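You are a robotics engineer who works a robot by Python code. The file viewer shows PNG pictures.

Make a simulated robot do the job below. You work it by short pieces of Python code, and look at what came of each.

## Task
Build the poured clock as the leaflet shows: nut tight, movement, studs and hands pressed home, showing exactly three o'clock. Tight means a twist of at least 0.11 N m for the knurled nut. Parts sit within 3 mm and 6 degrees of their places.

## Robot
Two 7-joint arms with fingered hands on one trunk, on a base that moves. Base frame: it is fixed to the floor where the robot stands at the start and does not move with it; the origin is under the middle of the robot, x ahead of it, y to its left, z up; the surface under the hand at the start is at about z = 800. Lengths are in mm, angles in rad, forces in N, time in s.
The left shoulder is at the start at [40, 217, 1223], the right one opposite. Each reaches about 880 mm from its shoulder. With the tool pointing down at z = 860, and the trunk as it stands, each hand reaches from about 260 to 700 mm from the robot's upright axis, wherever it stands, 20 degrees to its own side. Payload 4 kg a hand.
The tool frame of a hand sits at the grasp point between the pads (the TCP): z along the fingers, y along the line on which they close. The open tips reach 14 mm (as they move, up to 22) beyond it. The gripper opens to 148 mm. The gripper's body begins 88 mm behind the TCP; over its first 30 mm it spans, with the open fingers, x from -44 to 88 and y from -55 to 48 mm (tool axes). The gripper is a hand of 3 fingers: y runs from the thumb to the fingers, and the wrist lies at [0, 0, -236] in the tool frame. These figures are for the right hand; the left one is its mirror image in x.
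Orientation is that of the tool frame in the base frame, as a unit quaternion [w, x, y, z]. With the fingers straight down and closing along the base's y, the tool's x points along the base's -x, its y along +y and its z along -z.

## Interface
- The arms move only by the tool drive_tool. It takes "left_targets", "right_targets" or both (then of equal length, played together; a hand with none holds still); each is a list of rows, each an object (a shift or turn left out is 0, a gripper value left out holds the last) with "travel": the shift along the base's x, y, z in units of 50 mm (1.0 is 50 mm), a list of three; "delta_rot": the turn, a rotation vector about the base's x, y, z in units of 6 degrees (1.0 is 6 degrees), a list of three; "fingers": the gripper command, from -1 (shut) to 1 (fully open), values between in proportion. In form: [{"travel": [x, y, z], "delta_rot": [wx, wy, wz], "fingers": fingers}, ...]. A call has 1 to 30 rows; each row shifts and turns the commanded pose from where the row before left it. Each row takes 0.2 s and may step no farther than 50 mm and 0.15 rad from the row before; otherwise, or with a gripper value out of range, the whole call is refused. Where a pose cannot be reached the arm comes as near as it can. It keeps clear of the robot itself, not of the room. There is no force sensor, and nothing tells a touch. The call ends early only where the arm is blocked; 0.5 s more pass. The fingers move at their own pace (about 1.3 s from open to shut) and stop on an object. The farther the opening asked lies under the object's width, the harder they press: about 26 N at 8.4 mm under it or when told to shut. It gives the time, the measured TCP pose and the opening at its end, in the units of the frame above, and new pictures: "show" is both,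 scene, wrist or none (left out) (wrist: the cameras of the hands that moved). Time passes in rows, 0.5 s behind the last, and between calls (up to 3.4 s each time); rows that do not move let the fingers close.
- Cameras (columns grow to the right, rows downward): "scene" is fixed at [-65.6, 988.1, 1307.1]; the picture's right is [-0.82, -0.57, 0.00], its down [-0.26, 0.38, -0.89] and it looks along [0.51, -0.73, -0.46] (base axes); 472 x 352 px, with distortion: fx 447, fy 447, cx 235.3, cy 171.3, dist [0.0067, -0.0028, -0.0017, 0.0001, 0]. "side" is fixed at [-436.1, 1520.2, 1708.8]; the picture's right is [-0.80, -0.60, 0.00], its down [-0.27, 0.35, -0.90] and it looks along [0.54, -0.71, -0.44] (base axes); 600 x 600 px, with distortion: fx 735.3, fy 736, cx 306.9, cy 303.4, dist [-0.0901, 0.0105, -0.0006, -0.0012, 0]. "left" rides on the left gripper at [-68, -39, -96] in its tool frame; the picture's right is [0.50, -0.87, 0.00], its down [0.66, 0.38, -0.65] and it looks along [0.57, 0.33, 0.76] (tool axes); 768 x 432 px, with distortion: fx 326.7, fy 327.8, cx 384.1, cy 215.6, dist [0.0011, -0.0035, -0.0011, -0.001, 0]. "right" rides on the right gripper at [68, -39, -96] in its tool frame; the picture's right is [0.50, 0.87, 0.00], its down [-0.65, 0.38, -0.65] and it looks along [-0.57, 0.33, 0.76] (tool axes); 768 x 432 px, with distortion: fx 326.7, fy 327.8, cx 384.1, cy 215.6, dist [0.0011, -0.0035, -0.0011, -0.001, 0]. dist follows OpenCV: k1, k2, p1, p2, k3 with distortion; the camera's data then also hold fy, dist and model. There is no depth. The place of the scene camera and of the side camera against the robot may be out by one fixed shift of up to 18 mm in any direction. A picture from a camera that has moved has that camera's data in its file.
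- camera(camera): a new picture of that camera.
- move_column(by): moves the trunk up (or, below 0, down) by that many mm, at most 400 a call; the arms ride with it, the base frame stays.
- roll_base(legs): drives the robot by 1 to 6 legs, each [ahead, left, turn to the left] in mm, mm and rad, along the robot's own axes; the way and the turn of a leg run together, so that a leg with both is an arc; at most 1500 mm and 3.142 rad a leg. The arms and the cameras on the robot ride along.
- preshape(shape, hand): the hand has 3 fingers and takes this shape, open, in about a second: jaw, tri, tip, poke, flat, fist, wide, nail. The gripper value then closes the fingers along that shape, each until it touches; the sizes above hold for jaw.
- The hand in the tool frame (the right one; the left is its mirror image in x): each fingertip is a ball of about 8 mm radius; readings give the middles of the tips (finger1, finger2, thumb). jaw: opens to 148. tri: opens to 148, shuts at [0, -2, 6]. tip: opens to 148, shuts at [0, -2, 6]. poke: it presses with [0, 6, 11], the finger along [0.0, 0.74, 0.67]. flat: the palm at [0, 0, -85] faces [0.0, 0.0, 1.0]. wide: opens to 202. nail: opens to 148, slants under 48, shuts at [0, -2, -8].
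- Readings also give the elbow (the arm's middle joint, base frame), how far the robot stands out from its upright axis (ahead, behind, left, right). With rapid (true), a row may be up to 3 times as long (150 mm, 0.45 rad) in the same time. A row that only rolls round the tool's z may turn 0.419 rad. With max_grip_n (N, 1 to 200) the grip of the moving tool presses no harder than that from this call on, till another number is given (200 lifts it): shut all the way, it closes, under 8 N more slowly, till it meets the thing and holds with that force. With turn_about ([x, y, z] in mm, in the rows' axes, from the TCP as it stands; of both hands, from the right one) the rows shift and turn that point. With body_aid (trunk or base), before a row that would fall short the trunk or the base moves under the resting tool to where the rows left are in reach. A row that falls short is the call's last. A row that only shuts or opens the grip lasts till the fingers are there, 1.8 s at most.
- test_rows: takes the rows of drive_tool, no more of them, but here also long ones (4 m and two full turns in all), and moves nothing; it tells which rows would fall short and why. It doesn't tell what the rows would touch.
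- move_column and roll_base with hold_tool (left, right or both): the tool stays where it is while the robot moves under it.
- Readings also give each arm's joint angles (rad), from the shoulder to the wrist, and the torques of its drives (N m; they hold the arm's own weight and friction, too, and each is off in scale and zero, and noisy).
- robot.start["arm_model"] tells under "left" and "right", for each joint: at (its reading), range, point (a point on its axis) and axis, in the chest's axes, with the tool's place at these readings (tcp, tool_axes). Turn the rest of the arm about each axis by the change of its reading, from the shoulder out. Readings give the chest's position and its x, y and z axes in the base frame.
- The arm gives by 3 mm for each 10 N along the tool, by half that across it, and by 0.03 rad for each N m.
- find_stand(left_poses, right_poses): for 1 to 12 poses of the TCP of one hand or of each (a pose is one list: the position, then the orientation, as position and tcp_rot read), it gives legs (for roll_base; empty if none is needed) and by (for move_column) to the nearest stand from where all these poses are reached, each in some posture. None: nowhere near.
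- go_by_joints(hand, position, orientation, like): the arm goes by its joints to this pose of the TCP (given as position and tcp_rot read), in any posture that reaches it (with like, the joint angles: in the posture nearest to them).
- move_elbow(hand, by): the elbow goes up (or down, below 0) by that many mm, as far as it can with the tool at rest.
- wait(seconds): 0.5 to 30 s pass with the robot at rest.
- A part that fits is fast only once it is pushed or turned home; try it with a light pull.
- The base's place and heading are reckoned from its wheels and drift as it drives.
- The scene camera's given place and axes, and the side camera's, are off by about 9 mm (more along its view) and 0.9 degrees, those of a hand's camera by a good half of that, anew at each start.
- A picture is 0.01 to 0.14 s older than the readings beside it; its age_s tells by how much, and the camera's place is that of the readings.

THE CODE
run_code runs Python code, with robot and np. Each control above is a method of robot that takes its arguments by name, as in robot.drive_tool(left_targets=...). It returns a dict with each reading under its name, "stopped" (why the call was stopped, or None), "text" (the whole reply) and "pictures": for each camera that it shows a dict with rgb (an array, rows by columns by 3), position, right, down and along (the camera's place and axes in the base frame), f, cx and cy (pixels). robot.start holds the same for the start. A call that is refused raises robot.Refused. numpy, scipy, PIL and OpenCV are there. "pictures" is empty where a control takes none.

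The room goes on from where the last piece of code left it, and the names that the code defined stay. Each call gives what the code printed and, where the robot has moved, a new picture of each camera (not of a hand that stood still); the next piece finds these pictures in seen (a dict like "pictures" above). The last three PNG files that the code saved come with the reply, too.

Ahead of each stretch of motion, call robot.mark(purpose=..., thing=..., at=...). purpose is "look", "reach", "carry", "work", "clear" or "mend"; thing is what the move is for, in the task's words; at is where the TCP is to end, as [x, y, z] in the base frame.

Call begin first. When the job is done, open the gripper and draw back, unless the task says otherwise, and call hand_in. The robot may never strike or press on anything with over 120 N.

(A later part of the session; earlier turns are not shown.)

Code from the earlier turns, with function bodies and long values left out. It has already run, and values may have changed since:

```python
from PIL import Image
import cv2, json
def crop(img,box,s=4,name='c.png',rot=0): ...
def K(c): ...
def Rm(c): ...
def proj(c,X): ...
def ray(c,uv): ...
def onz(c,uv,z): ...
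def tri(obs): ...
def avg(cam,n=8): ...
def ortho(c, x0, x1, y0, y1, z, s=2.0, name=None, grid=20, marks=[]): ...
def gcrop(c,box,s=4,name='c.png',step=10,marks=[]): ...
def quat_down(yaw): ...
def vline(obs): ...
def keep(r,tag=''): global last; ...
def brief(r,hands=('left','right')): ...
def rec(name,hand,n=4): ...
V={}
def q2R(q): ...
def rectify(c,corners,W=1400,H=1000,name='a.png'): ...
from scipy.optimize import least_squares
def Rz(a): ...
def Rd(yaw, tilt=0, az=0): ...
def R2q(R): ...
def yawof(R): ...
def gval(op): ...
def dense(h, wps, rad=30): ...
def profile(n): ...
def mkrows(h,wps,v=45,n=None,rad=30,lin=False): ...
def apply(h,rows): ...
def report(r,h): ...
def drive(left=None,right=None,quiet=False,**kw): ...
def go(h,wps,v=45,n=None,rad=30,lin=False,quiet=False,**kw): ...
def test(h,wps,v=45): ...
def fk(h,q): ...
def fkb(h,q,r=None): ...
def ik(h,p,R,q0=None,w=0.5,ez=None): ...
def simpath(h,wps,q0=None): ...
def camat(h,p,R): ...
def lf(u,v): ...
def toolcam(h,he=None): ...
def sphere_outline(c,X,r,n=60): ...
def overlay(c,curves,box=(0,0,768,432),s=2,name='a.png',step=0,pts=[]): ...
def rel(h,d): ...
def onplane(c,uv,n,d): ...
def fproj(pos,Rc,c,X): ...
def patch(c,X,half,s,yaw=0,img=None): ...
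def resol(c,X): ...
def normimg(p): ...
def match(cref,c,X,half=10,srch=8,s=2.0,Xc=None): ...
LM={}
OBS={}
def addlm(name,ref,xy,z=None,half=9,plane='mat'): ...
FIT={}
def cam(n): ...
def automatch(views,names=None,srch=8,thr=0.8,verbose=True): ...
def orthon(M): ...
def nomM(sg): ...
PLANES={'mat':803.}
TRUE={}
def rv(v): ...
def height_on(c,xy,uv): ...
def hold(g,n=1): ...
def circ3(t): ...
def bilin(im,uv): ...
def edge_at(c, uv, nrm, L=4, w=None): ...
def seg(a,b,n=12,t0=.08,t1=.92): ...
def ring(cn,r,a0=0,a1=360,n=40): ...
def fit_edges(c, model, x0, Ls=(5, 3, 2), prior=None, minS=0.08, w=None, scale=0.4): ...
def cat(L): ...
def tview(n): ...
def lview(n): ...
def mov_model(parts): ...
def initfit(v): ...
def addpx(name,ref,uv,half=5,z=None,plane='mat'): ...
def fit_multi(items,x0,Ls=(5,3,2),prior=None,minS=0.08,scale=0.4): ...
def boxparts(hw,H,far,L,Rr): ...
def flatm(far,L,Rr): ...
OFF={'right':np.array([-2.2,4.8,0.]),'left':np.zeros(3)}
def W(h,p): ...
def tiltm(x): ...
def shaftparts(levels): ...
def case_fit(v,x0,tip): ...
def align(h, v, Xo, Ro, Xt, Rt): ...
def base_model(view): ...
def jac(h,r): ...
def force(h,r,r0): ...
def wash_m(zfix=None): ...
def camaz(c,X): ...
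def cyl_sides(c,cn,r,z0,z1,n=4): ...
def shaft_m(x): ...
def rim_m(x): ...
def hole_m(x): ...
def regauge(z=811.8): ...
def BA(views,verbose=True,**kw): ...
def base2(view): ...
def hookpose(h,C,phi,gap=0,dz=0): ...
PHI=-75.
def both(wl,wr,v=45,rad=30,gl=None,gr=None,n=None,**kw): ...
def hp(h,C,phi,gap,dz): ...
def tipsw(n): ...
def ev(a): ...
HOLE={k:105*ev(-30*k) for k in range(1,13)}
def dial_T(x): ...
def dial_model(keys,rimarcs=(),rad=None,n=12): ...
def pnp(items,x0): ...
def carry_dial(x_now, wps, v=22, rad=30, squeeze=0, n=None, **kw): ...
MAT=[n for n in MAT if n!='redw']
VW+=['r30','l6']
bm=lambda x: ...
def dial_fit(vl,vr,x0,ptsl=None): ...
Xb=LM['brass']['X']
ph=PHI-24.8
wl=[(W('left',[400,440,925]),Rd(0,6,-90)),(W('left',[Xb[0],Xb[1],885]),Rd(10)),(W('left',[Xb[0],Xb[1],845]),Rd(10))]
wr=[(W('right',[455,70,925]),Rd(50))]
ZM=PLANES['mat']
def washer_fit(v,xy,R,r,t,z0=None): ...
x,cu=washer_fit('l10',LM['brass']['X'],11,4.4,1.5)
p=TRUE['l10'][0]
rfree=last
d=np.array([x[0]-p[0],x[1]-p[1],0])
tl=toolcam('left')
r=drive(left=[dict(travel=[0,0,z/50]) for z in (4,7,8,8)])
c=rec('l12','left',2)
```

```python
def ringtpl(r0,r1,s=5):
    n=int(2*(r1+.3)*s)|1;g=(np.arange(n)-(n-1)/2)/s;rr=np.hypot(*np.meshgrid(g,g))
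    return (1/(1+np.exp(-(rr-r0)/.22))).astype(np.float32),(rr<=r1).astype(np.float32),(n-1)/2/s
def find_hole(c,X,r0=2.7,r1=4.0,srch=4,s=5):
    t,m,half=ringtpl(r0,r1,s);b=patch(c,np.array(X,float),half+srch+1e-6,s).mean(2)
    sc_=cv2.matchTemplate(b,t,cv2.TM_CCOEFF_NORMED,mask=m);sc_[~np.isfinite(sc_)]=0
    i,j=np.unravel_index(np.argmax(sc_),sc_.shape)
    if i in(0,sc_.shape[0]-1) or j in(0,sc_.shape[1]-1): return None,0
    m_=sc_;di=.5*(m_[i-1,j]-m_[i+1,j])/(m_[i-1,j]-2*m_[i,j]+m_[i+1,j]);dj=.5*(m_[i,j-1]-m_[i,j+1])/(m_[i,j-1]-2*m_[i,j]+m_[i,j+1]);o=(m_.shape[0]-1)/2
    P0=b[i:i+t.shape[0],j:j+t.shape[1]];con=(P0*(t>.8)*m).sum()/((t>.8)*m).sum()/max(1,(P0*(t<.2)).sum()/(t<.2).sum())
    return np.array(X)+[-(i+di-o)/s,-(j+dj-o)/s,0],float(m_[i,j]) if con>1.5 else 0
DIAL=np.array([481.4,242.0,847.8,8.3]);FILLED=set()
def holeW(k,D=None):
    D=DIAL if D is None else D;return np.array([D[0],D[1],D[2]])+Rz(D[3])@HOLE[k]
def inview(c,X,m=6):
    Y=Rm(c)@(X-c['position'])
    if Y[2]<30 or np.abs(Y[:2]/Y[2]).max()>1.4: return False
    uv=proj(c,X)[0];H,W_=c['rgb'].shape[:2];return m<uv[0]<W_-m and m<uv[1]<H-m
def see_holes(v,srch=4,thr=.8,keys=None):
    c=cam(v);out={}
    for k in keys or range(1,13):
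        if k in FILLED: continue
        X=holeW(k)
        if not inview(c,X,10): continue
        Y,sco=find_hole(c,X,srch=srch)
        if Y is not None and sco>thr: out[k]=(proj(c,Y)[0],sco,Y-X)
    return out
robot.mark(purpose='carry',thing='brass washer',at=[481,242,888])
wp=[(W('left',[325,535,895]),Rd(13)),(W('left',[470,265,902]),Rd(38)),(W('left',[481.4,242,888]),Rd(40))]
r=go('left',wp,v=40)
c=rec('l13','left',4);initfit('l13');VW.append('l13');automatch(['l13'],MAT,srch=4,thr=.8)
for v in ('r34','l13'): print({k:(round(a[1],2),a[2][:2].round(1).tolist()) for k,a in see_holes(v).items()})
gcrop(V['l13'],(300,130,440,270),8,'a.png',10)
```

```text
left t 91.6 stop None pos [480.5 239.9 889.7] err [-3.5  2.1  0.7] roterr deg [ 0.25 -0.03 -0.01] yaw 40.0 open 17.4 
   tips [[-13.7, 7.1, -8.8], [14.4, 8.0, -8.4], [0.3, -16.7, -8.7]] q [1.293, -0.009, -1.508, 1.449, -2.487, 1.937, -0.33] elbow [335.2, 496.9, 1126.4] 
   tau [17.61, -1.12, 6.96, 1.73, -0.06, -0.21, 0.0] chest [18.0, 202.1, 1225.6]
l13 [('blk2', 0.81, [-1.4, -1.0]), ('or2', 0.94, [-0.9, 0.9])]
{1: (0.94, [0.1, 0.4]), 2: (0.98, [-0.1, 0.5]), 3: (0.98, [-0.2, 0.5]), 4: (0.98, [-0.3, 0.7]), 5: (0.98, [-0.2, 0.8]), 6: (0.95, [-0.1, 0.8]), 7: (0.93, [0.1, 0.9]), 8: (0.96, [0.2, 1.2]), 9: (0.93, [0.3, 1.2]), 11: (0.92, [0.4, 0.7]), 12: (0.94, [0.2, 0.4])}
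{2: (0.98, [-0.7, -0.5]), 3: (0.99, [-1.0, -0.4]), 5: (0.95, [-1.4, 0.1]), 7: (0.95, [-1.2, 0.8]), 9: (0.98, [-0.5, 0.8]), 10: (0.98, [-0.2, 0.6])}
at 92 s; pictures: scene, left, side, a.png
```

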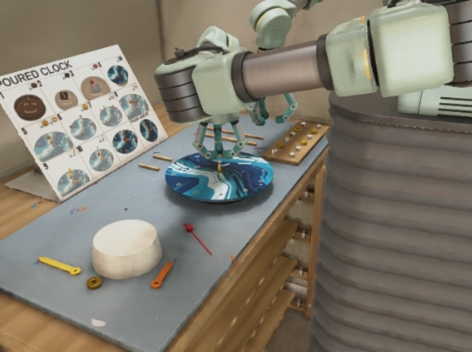

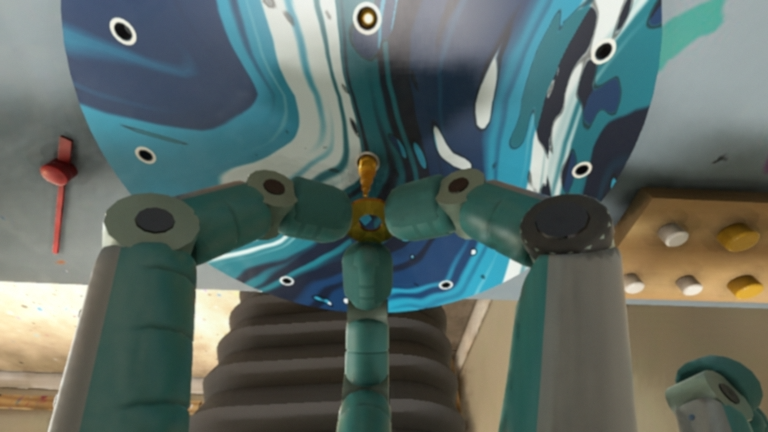

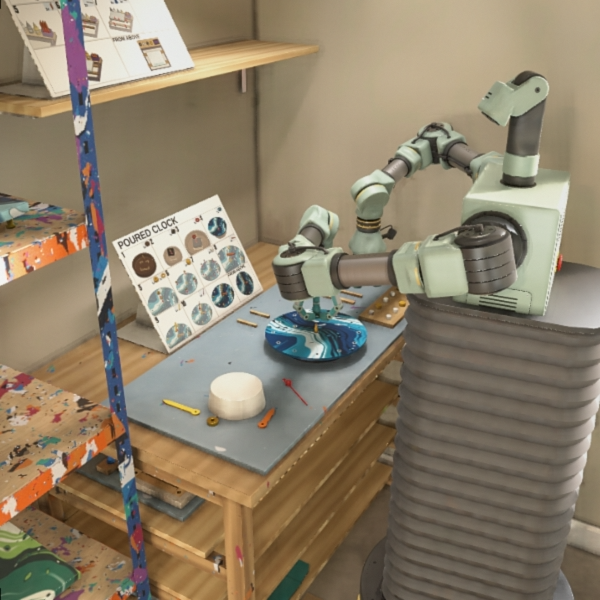

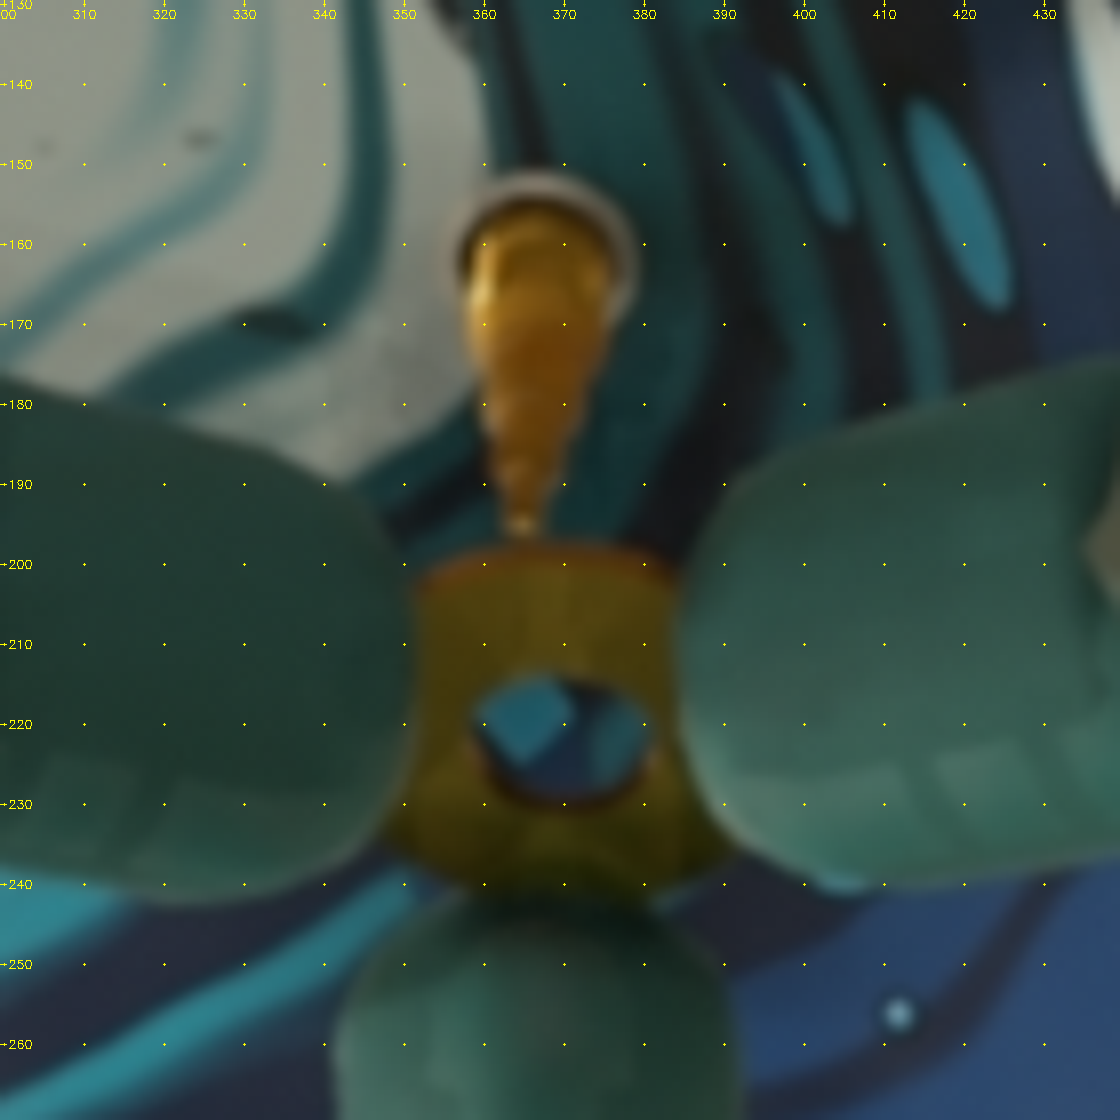

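```python
PLANES['face']=847.8;HP='h'
def add_holes(v,srch=4):
    o=see_holes(v,srch)
    for k,(uv,sco,d) in o.items():
        n=HP+str(k)
        if n not in LM: LM[n]=dict(X=holeW(k).copy(),ref=v,half=8,plane='face')
        OBS[(v,n)]=uv
    return list(o)
def update_dial():
    global DIAL
    ks=[k for k in range(1,13) if HP+str(k) in LM]
    f=lambda x: np.concatenate([(np.array([x[0],x[1],0])+Rz(x[2])@HOLE[k]*x[3]-LM[HP+str(k)]['X'])[:2] for k in ks])
    s=least_squares(f,[*DIAL[:2],DIAL[3],1]);DIAL=np.array([s.x[0],s.x[1],PLANES['face'],s.x[2]]);print('DIAL',DIAL.round(2),'scale %.4f'%s.x[3],'res %.2f'%np.abs(s.fun).max())
for v in ('r34','l13'): add_holes(v)
OBS.pop(('l13','blk2'),None)
s=BA(VW,verbose=2);update_dial();ZM=PLANES['mat']
c=cam('l13');p=TRUE['l13'][0];print(p)
hh=onz(c,(369.9,221.7),p[2]+1.6);a=onz(c,(364.9,195),ZM+8+54.3);b=onz(c,(367.2,162),DIAL[2]);print(hh,a,b)
```

```text
cost 127.0370418800597 n 1109 408
HE r [ 5.92 -2.33 -6.65  0.28 -0.23  0.32] +- [0.28 0.3  0.98 0.07 0.09 0.08]
HE l [-1.32 -8.43 -0.1  -1.26 -0.12  0.3 ] +- [0.7  0.65 1.05 0.17 0.14 0.12]
stand [ 2.38 -1.39  0.69] {'mat': (np.float64(811.45), np.float64(1.0)), 'dial': (np.float64(862.72), np.float64(0.98)), 'face': (np.float64(847.93), np.float64(1.08))}
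l10 [-0.74 -0.29 -0.12 -0.07  0.03 -0.01] 3 med 0.15 max 0.22  vs given [1.2 0.6 0.9]
l13 [-0.77 -0.2  -0.98 -0.1  -0.06 -0.01] 7 med 0.03 max 0.05  vs given [1.  0.1 0.5]
DIAL [481.35 242.06 848.28   8.13] scale 0.9989 res 0.15
[479.72855325 239.69755021 888.72171133]
[480.93067238 238.78145042 890.32171133] [481.16972484 241.56078299 874.1       ] [481.69570669 241.79794968 848.27827831]
at 92 s; pictures: none, as the robot has not moved
```

```python
r=go('left',[(rel('left',[0.4,3.0,-7]),),(rel('left',[0.4,3.0,-28.5]),)],v=7,rad=3);rfree=r
c=rec('l14','left',4);initfit('l14');VW.append('l14');add_holes('l14');s=BA(VW,verbose=2)
gcrop(V['l14'],(320,160,420,270),11,'a.png',10);print(TRUE['l14'][0]-TRUE['l13'][0])
```

```text
left t 93.6 stop None pos [480.4 243.5 858.1] err [-4.   2.7 -2.4] roterr deg [ 0.15 -0.07 -0.01] yaw 40.0 open 17.4 
   tips [[-13.7, 7.1, -8.8], [14.4, 8.0, -8.4], [0.3, -16.7, -8.7]] q [1.243, -0.005, -1.529, 1.417, -2.506, 1.88, -0.33] elbow [333.2, 498.5, 1110.7] 
   tau [18.05, -1.35, 6.72, 1.96, 0.05, -0.07, 0.0] chest [18.0, 202.0, 1225.6]
cost 127.93032118146013 n 1133 414
HE r [ 5.93 -2.31 -6.71  0.27 -0.23  0.33] +- [0.28 0.3  0.97 0.07 0.09 0.07]
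HE l [-1.21 -8.5  -0.14 -1.28 -0.12  0.31] +- [0.66 0.6  1.04 0.16 0.13 0.11]
stand [ 2.39 -1.32  0.68] {'mat': (np.float64(811.52), np.float64(0.98)), 'dial': (np.float64(862.79), np.float64(0.97)), 'face': (np.float64(847.92), np.float64(1.06))}
l13 [-0.78 -0.   -1.   -0.1  -0.04 -0.  ] 7 med 0.05 max 0.06  vs given [0.9 0.3 0.5]
l14 [-0.18  0.23  0.28 -0.05 -0.08 -0.05] 6 med 0.04 max 0.05  vs given [ 0.3 -0.9 -0.2]
[  0.50716509   3.83926056 -30.32328228]
at 94 s; pictures: scene, left, side, a.png
```

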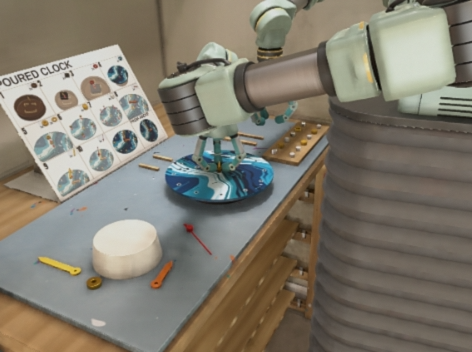

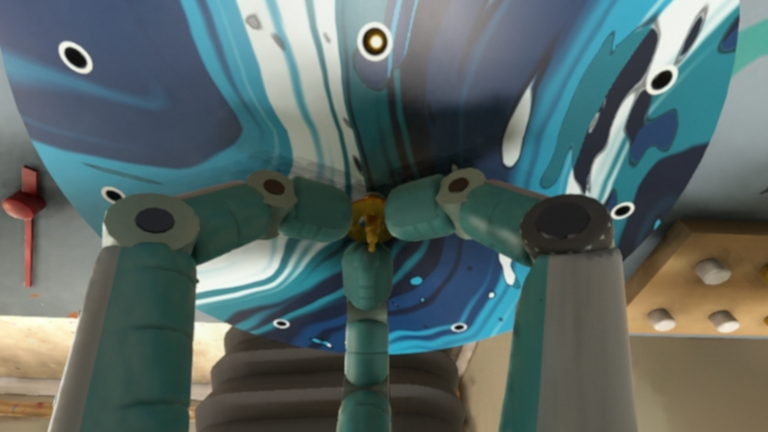

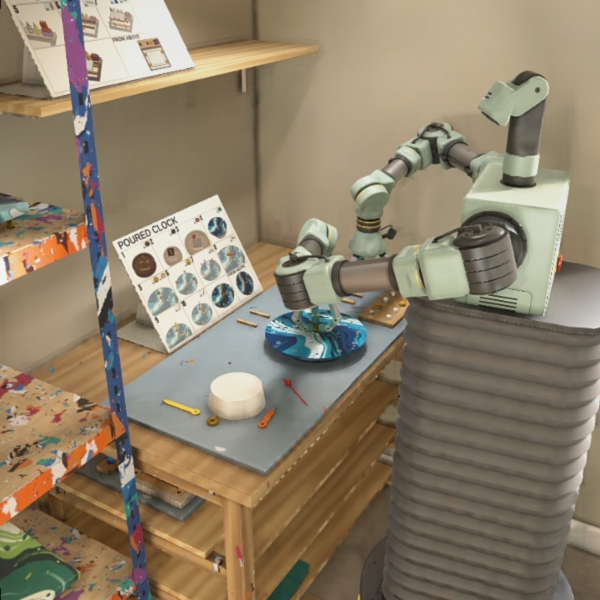

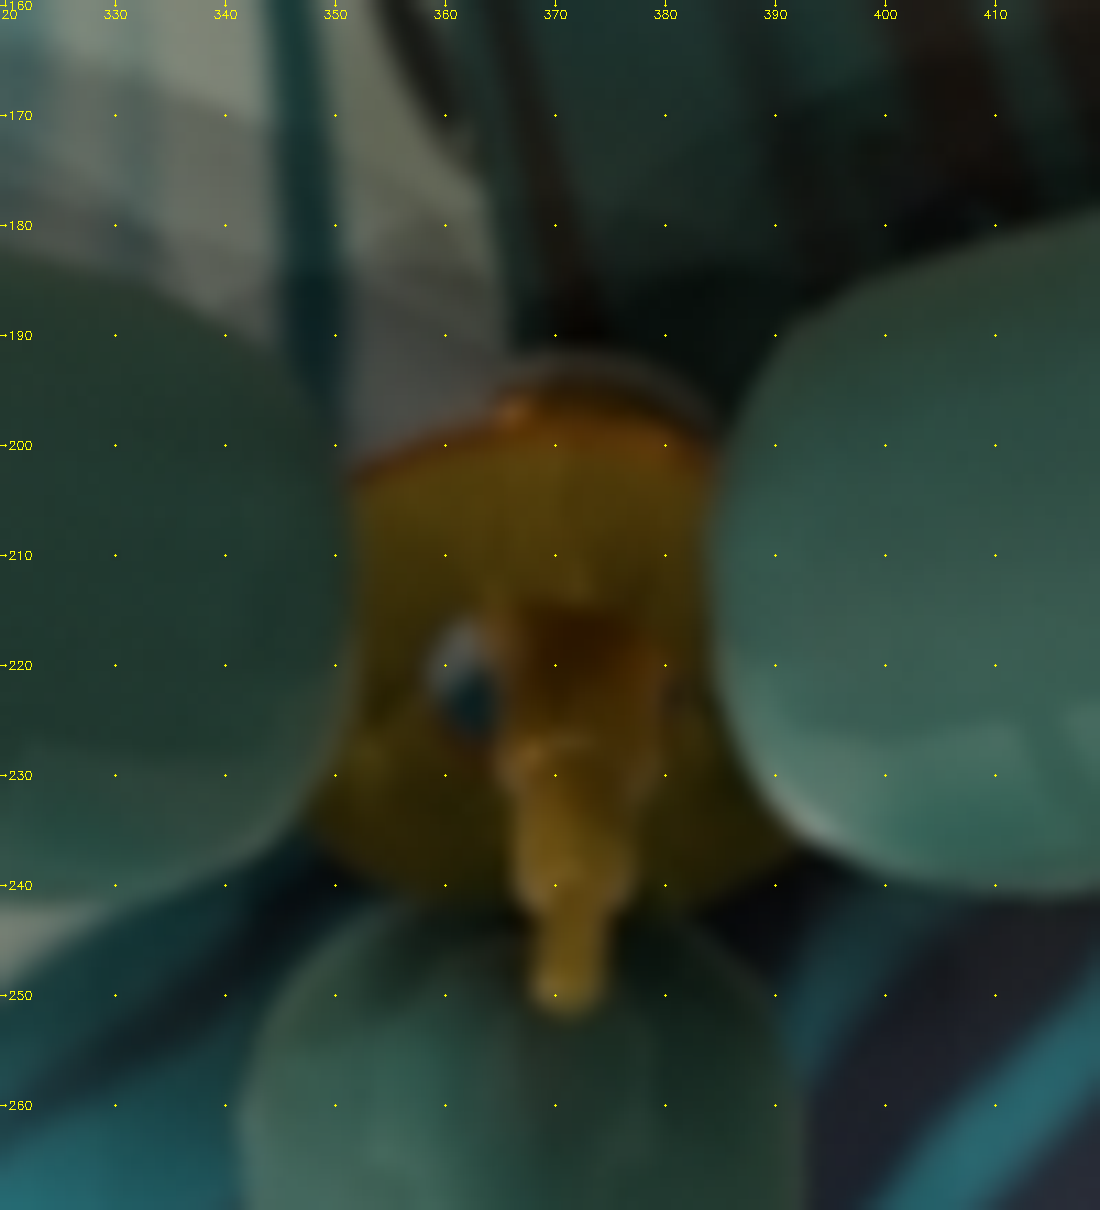

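```python
c=cam('l14');p=TRUE['l14'][0]
hh=onz(c,(369.9,222),p[2]+1.6);a=onz(c,(371.2,249.3),ZM+8+54.3);print(hh,a,DIAL)
d=(a*.5+DIAL[:3]*.5-hh);print(d)
r=go('left',[(rel('left',[d[0],d[1],-0.3]),),(rel('left',[d[0],d[1],-6]),)],v=2,rad=.3)
print('force',force('left',r,rfree))
c=rec('l15','left',3);initfit('l15');VW.append('l15');add_holes('l15');s=BA(VW,verbose=2)
gcrop(V['l15'],(320,170,420,280),11,'a.png',10);print(TRUE['l15'][0]-TRUE['l14'][0])
```

```text
[481.29155055 242.67235733 859.978197  ] [481.04831882 241.6565909  874.1       ] [481.34929075 242.05629779 848.27827831   8.13047763]
[-0.09274577 -0.81591298  1.21094216]
left t 94.8 stop None pos [481.3 243.2 853.7] err [-3.   3.2 -0.8] roterr deg [ 0.15 -0.07 -0.01] yaw 40.0 open 17.4 
   tips [[-13.7, 7.1, -8.8], [14.4, 8.0, -8.4], [0.3, -16.7, -8.7]] q [1.236, -0.007, -1.532, 1.41, -2.51, 1.873, -0.328] elbow [333.1, 496.8, 1107.4] 
   tau [17.45, -1.4, 6.45, 1.43, -0.04, -0.21, -0.02] chest [18.0, 202.1, 1225.6]
force [ 0.7 -0.3 -1.8]
cost 130.69617904646088 n 1157 420
HE r [ 5.93 -2.31 -6.69  0.28 -0.24  0.34] +- [0.28 0.3  0.97 0.07 0.09 0.07]
HE l [-1.17 -8.42 -0.26 -1.28 -0.14  0.33] +- [0.64 0.57 1.03 0.16 0.13 0.11]
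stand [ 2.4  -1.37  0.68] {'mat': (np.float64(811.49), np.float64(0.98)), 'dial': (np.float64(862.77), np.float64(0.97)), 'face': (np.float64(847.78), np.float64(1.04))}
l14 [-0.08  0.33  0.04 -0.04 -0.07 -0.06] 6 med 0.04 max 0.05  vs given [ 0.4 -0.8 -0.5]
l15 [-1.2  -0.16  0.14 -0.01 -0.07 -0.12] 6 med 0.03 max 0.06  vs given [ 0.7 -0.4  1.3]
[-0.21628722 -0.7933431  -4.29939192]
at 95 s; pictures: scene, left, side, a.png
```

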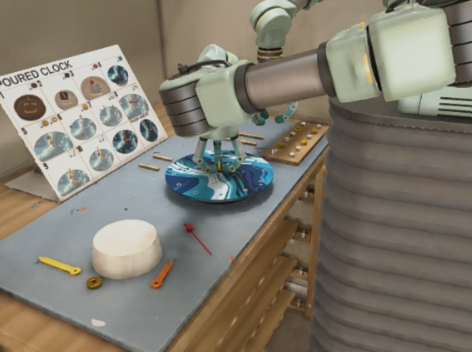

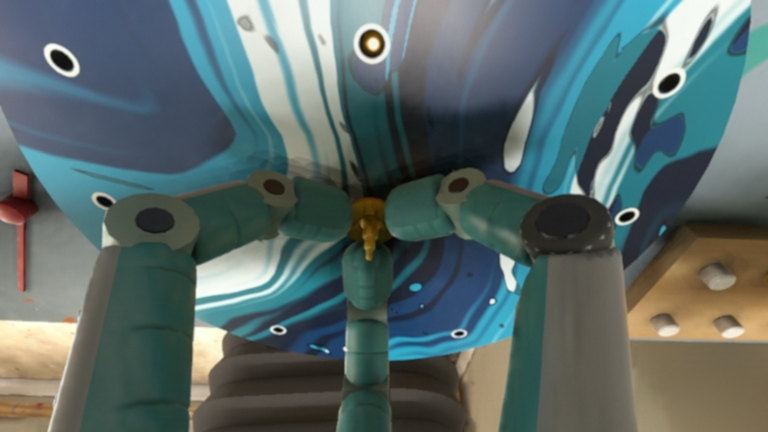

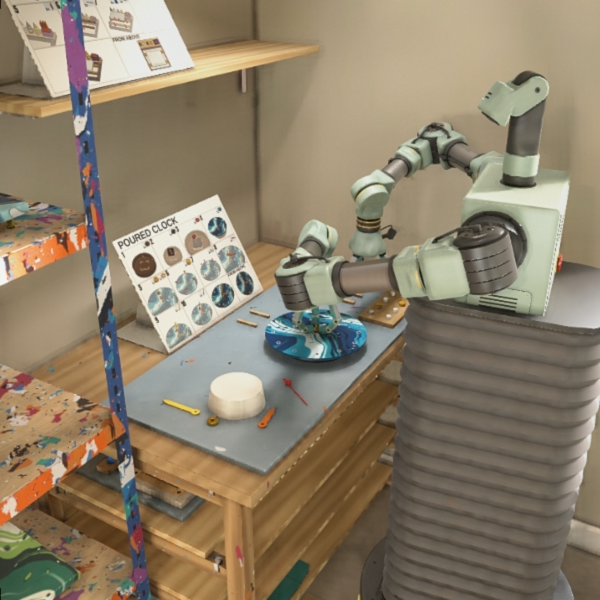

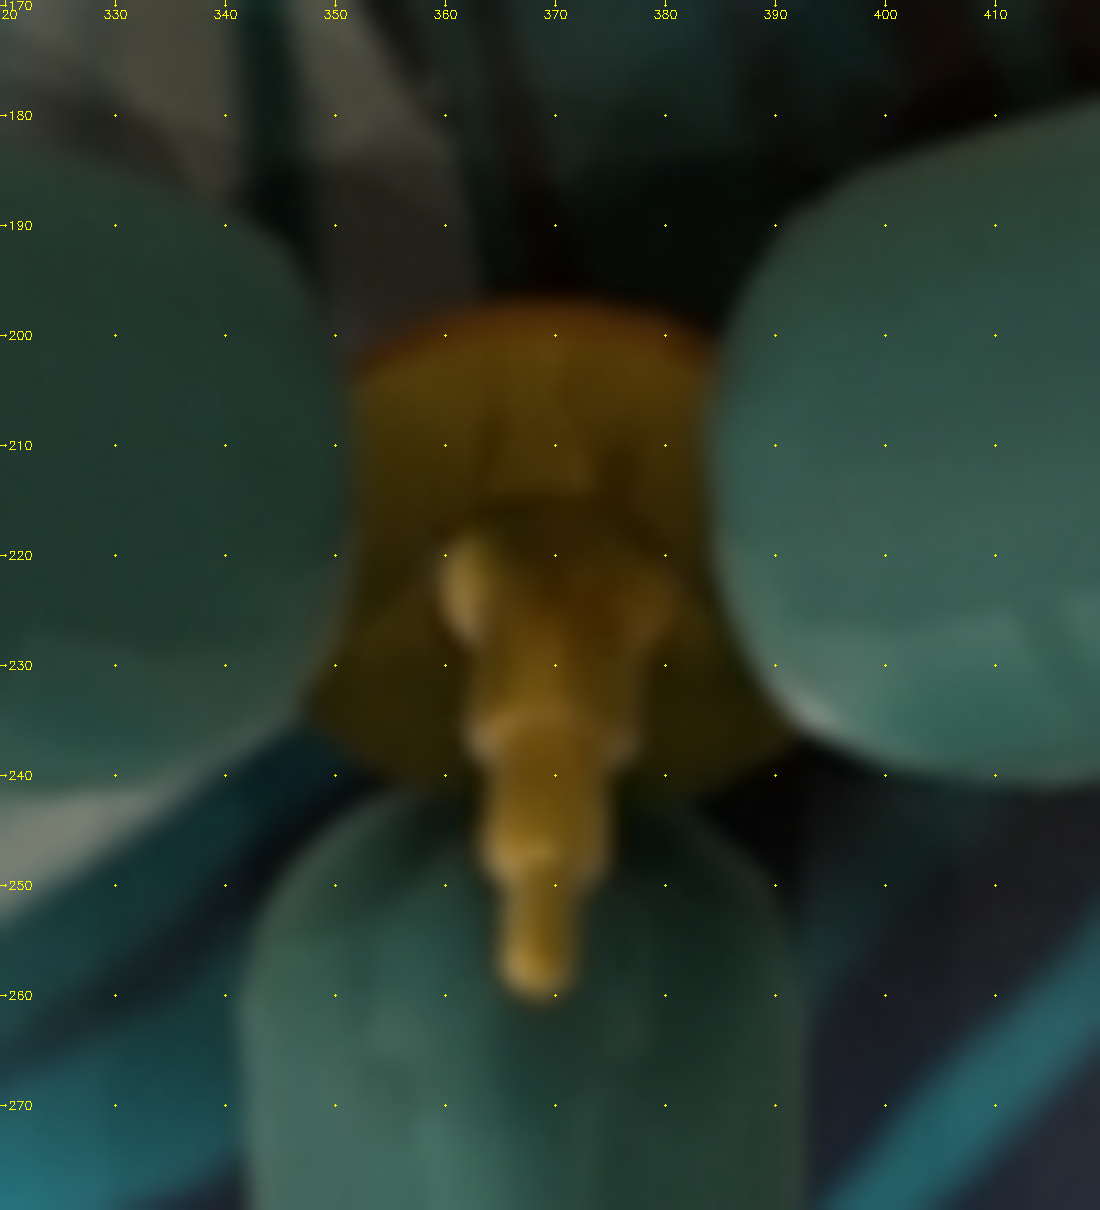

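```python
rows,_=mkrows('left',[(rel('left',[0,0,-5.8]),)],v=3)
r=drive(left=rows+hold(gval(36),1))
print('force',force('left',r,rfree))
sc1=avg('scene',4);sd1=avg('side',4)
for n,c_,ref in (('sc1',sc1,'sc0'),('sd1',sd1,'sd0')): V[n]=c_;FIT[n]=FIT[ref]
ims=[ortho(cam(k),300,620,400,730,815,2.3,None,20) for k in ('sc1','sd1')];Image.fromarray(np.hstack(ims)).save('a.png')
robot.mark(purpose='clear',thing='brass washer',at=[481,242,905])
r=go('left',[(rel('left',[0,0,55]),)],v=25)
c=rec('l16','left',3);initfit('l16');VW.append('l16');add_holes('l16');s=BA(VW,verbose=2)
gcrop(V['l16'],(320,100,420,210),10,'b.png',10)
```

```text
left t 96.7 stop None pos [479.5 243.7 847.3] err [-4.8  3.7 -1.4] roterr deg [ 0.15 -0.07 -0.01] yaw 40.0 open 36.8 
   tips [[-23.0, 12.9, -8.0], [22.4, 12.7, -9.0], [-0.7, -25.7, -8.2]] q [1.225, -0.007, -1.538, 1.405, -2.513, 1.861, -0.326] elbow [328.0, 492.5, 1102.0] 
   tau [16.73, -1.86, 6.1, 1.65, 0.02, -0.04, -0.03] chest [18.0, 202.0, 1225.6]
force [ 0.  -0.2 -2.6]
left t 98.1 stop None pos [479.8 242.9 902.7] err [-4.5  2.9 -1. ] roterr deg [ 0.15 -0.07 -0.01] yaw 40.0 open 35.4 
   tips [[-22.6, 13.3, -7.4], [22.0, 13.1, -7.6], [-0.7, -25.7, -8.2]] q [1.319, 0.002, -1.496, 1.471, -2.475, 1.96, -0.332] elbow [342.3, 503.9, 1137.8] 
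   tau [17.88, -1.84, 7.25, 1.28, -0.06, -0.03, -0.09] chest [17.8, 201.9, 1224.1]
cost 133.85269927601948 n 1181 426
HE r [ 5.94 -2.3  -6.76  0.28 -0.24  0.34] +- [0.28 0.3  0.96 0.07 0.09 0.07]
HE l [-1.17 -8.49 -0.31 -1.28 -0.16  0.35] +- [0.64 0.56 1.03 0.16 0.13 0.1 ]
stand [ 2.44 -1.28  0.67] {'mat': (np.float64(811.57), np.float64(0.97)), 'dial': (np.float64(862.85), np.float64(0.96)), 'face': (np.float64(847.9), np.float64(1.04))}
l15 [-1.31 -0.08  0.19 -0.03 -0.07 -0.16] 6 med 0.04 max 0.05  vs given [ 0.6 -0.3  1.4]
l16 [-0.39  0.26 -0.45 -0.05 -0.01  0.09] 6 med 0.10 max 0.13  vs given [ 1.3 -0.9  0.3]
at 98 s; pictures: scene, left, side, a.png, b.png
```

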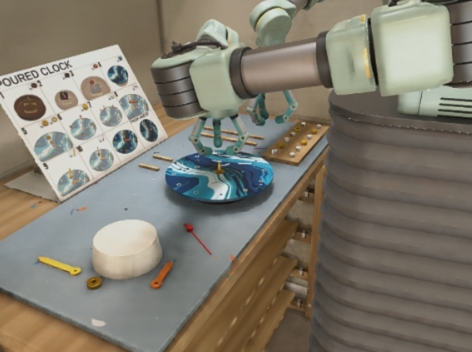

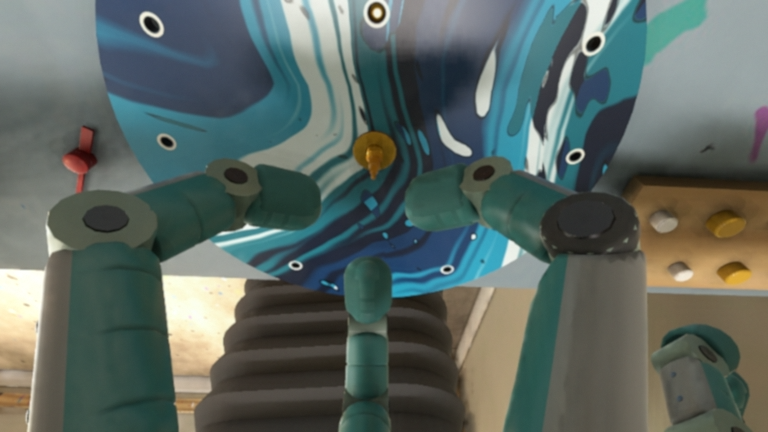

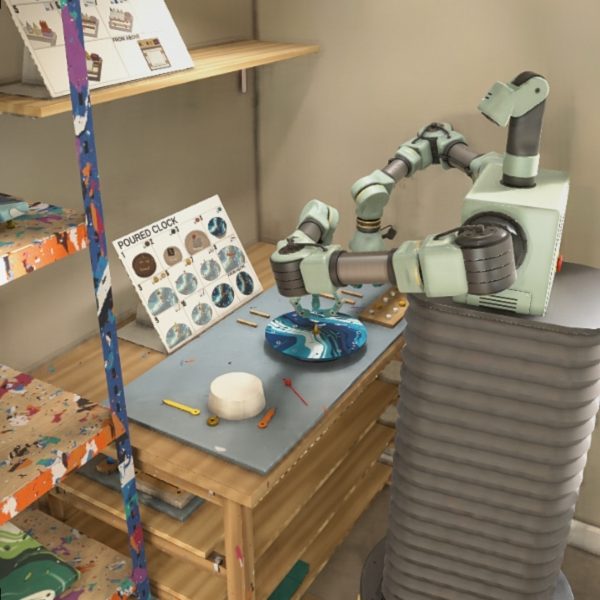

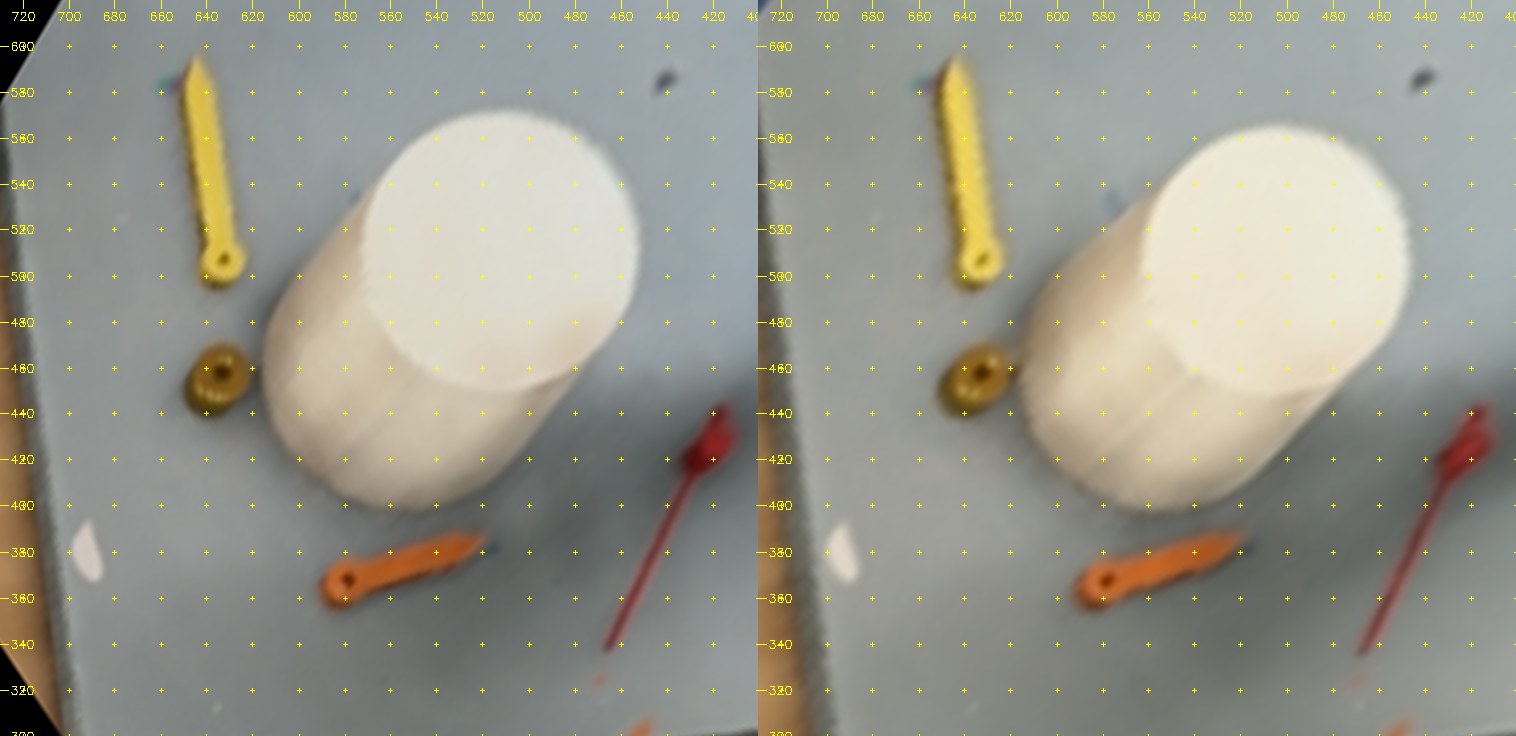

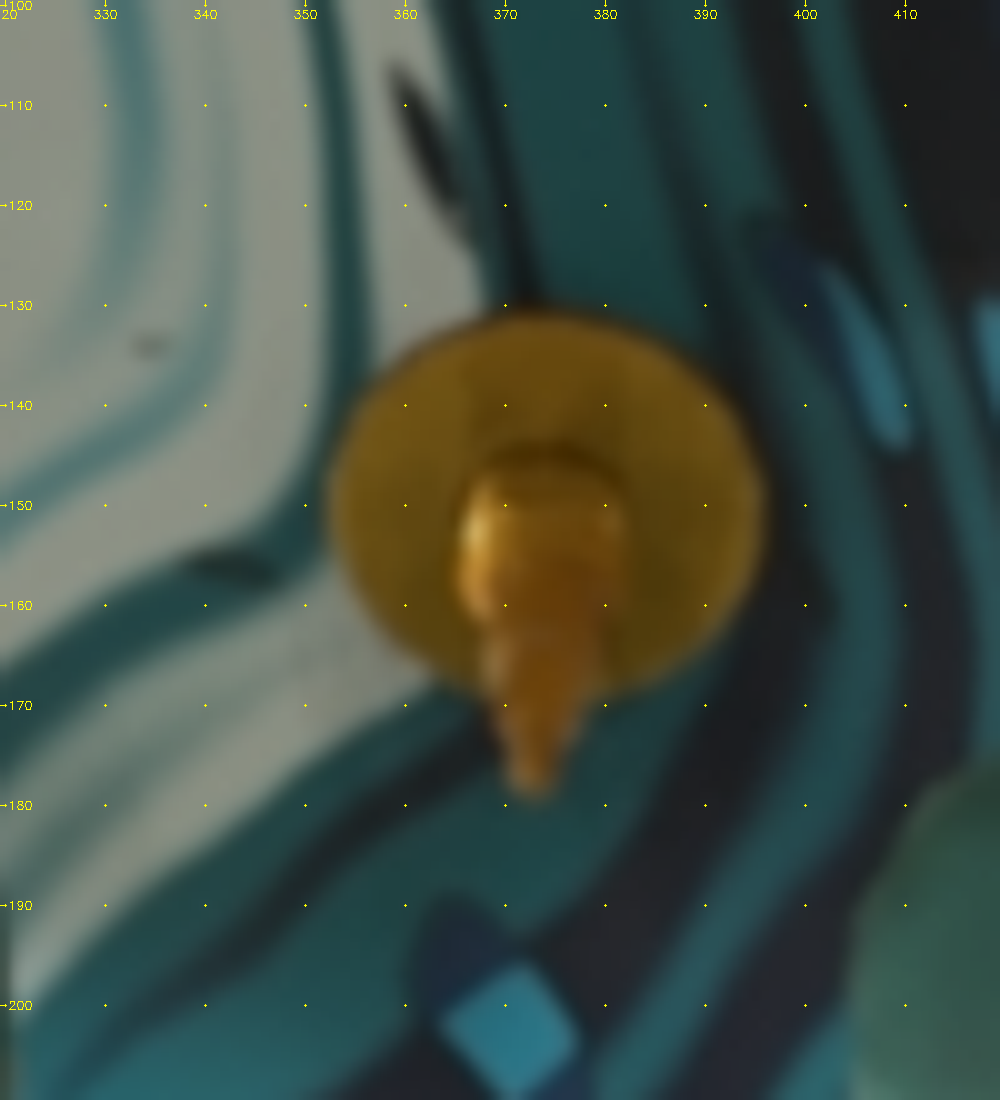

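```python
import time, inspect
print(VW)
sc=avg('scene',8); sd=avg('side',8)
Image.fromarray(sc['rgb']).resize((1416,1056),Image.BICUBIC).save('a.png')
Image.fromarray(sd['rgb']).resize((1200,1200),Image.BICUBIC).save('b.png')
lc=avg('left',4)
Image.fromarray(lc['rgb']).resize((1536,864),Image.BICUBIC).save('c.png')
```

```text
['sc0', 'sd0', 'l0', 'l1', 'r0', 'r1', 'r2', 'r3', 'r4', 'r5', 'r7', 'r8', 'r9', 'r10', 'r11', 'r12', 'r13', 'r14', 'r15', 'r16', 'r17', 'r18', 'r19', 'r22', 'r23', 'r24', 'r25', 'r26', 'l2', 'r27', 'l3', 'r30', 'l6', 'r34', 'l10', 'l13', 'l14', 'l15', 'l16']
at 98 s; pictures: a.png, b.png, c.png
```

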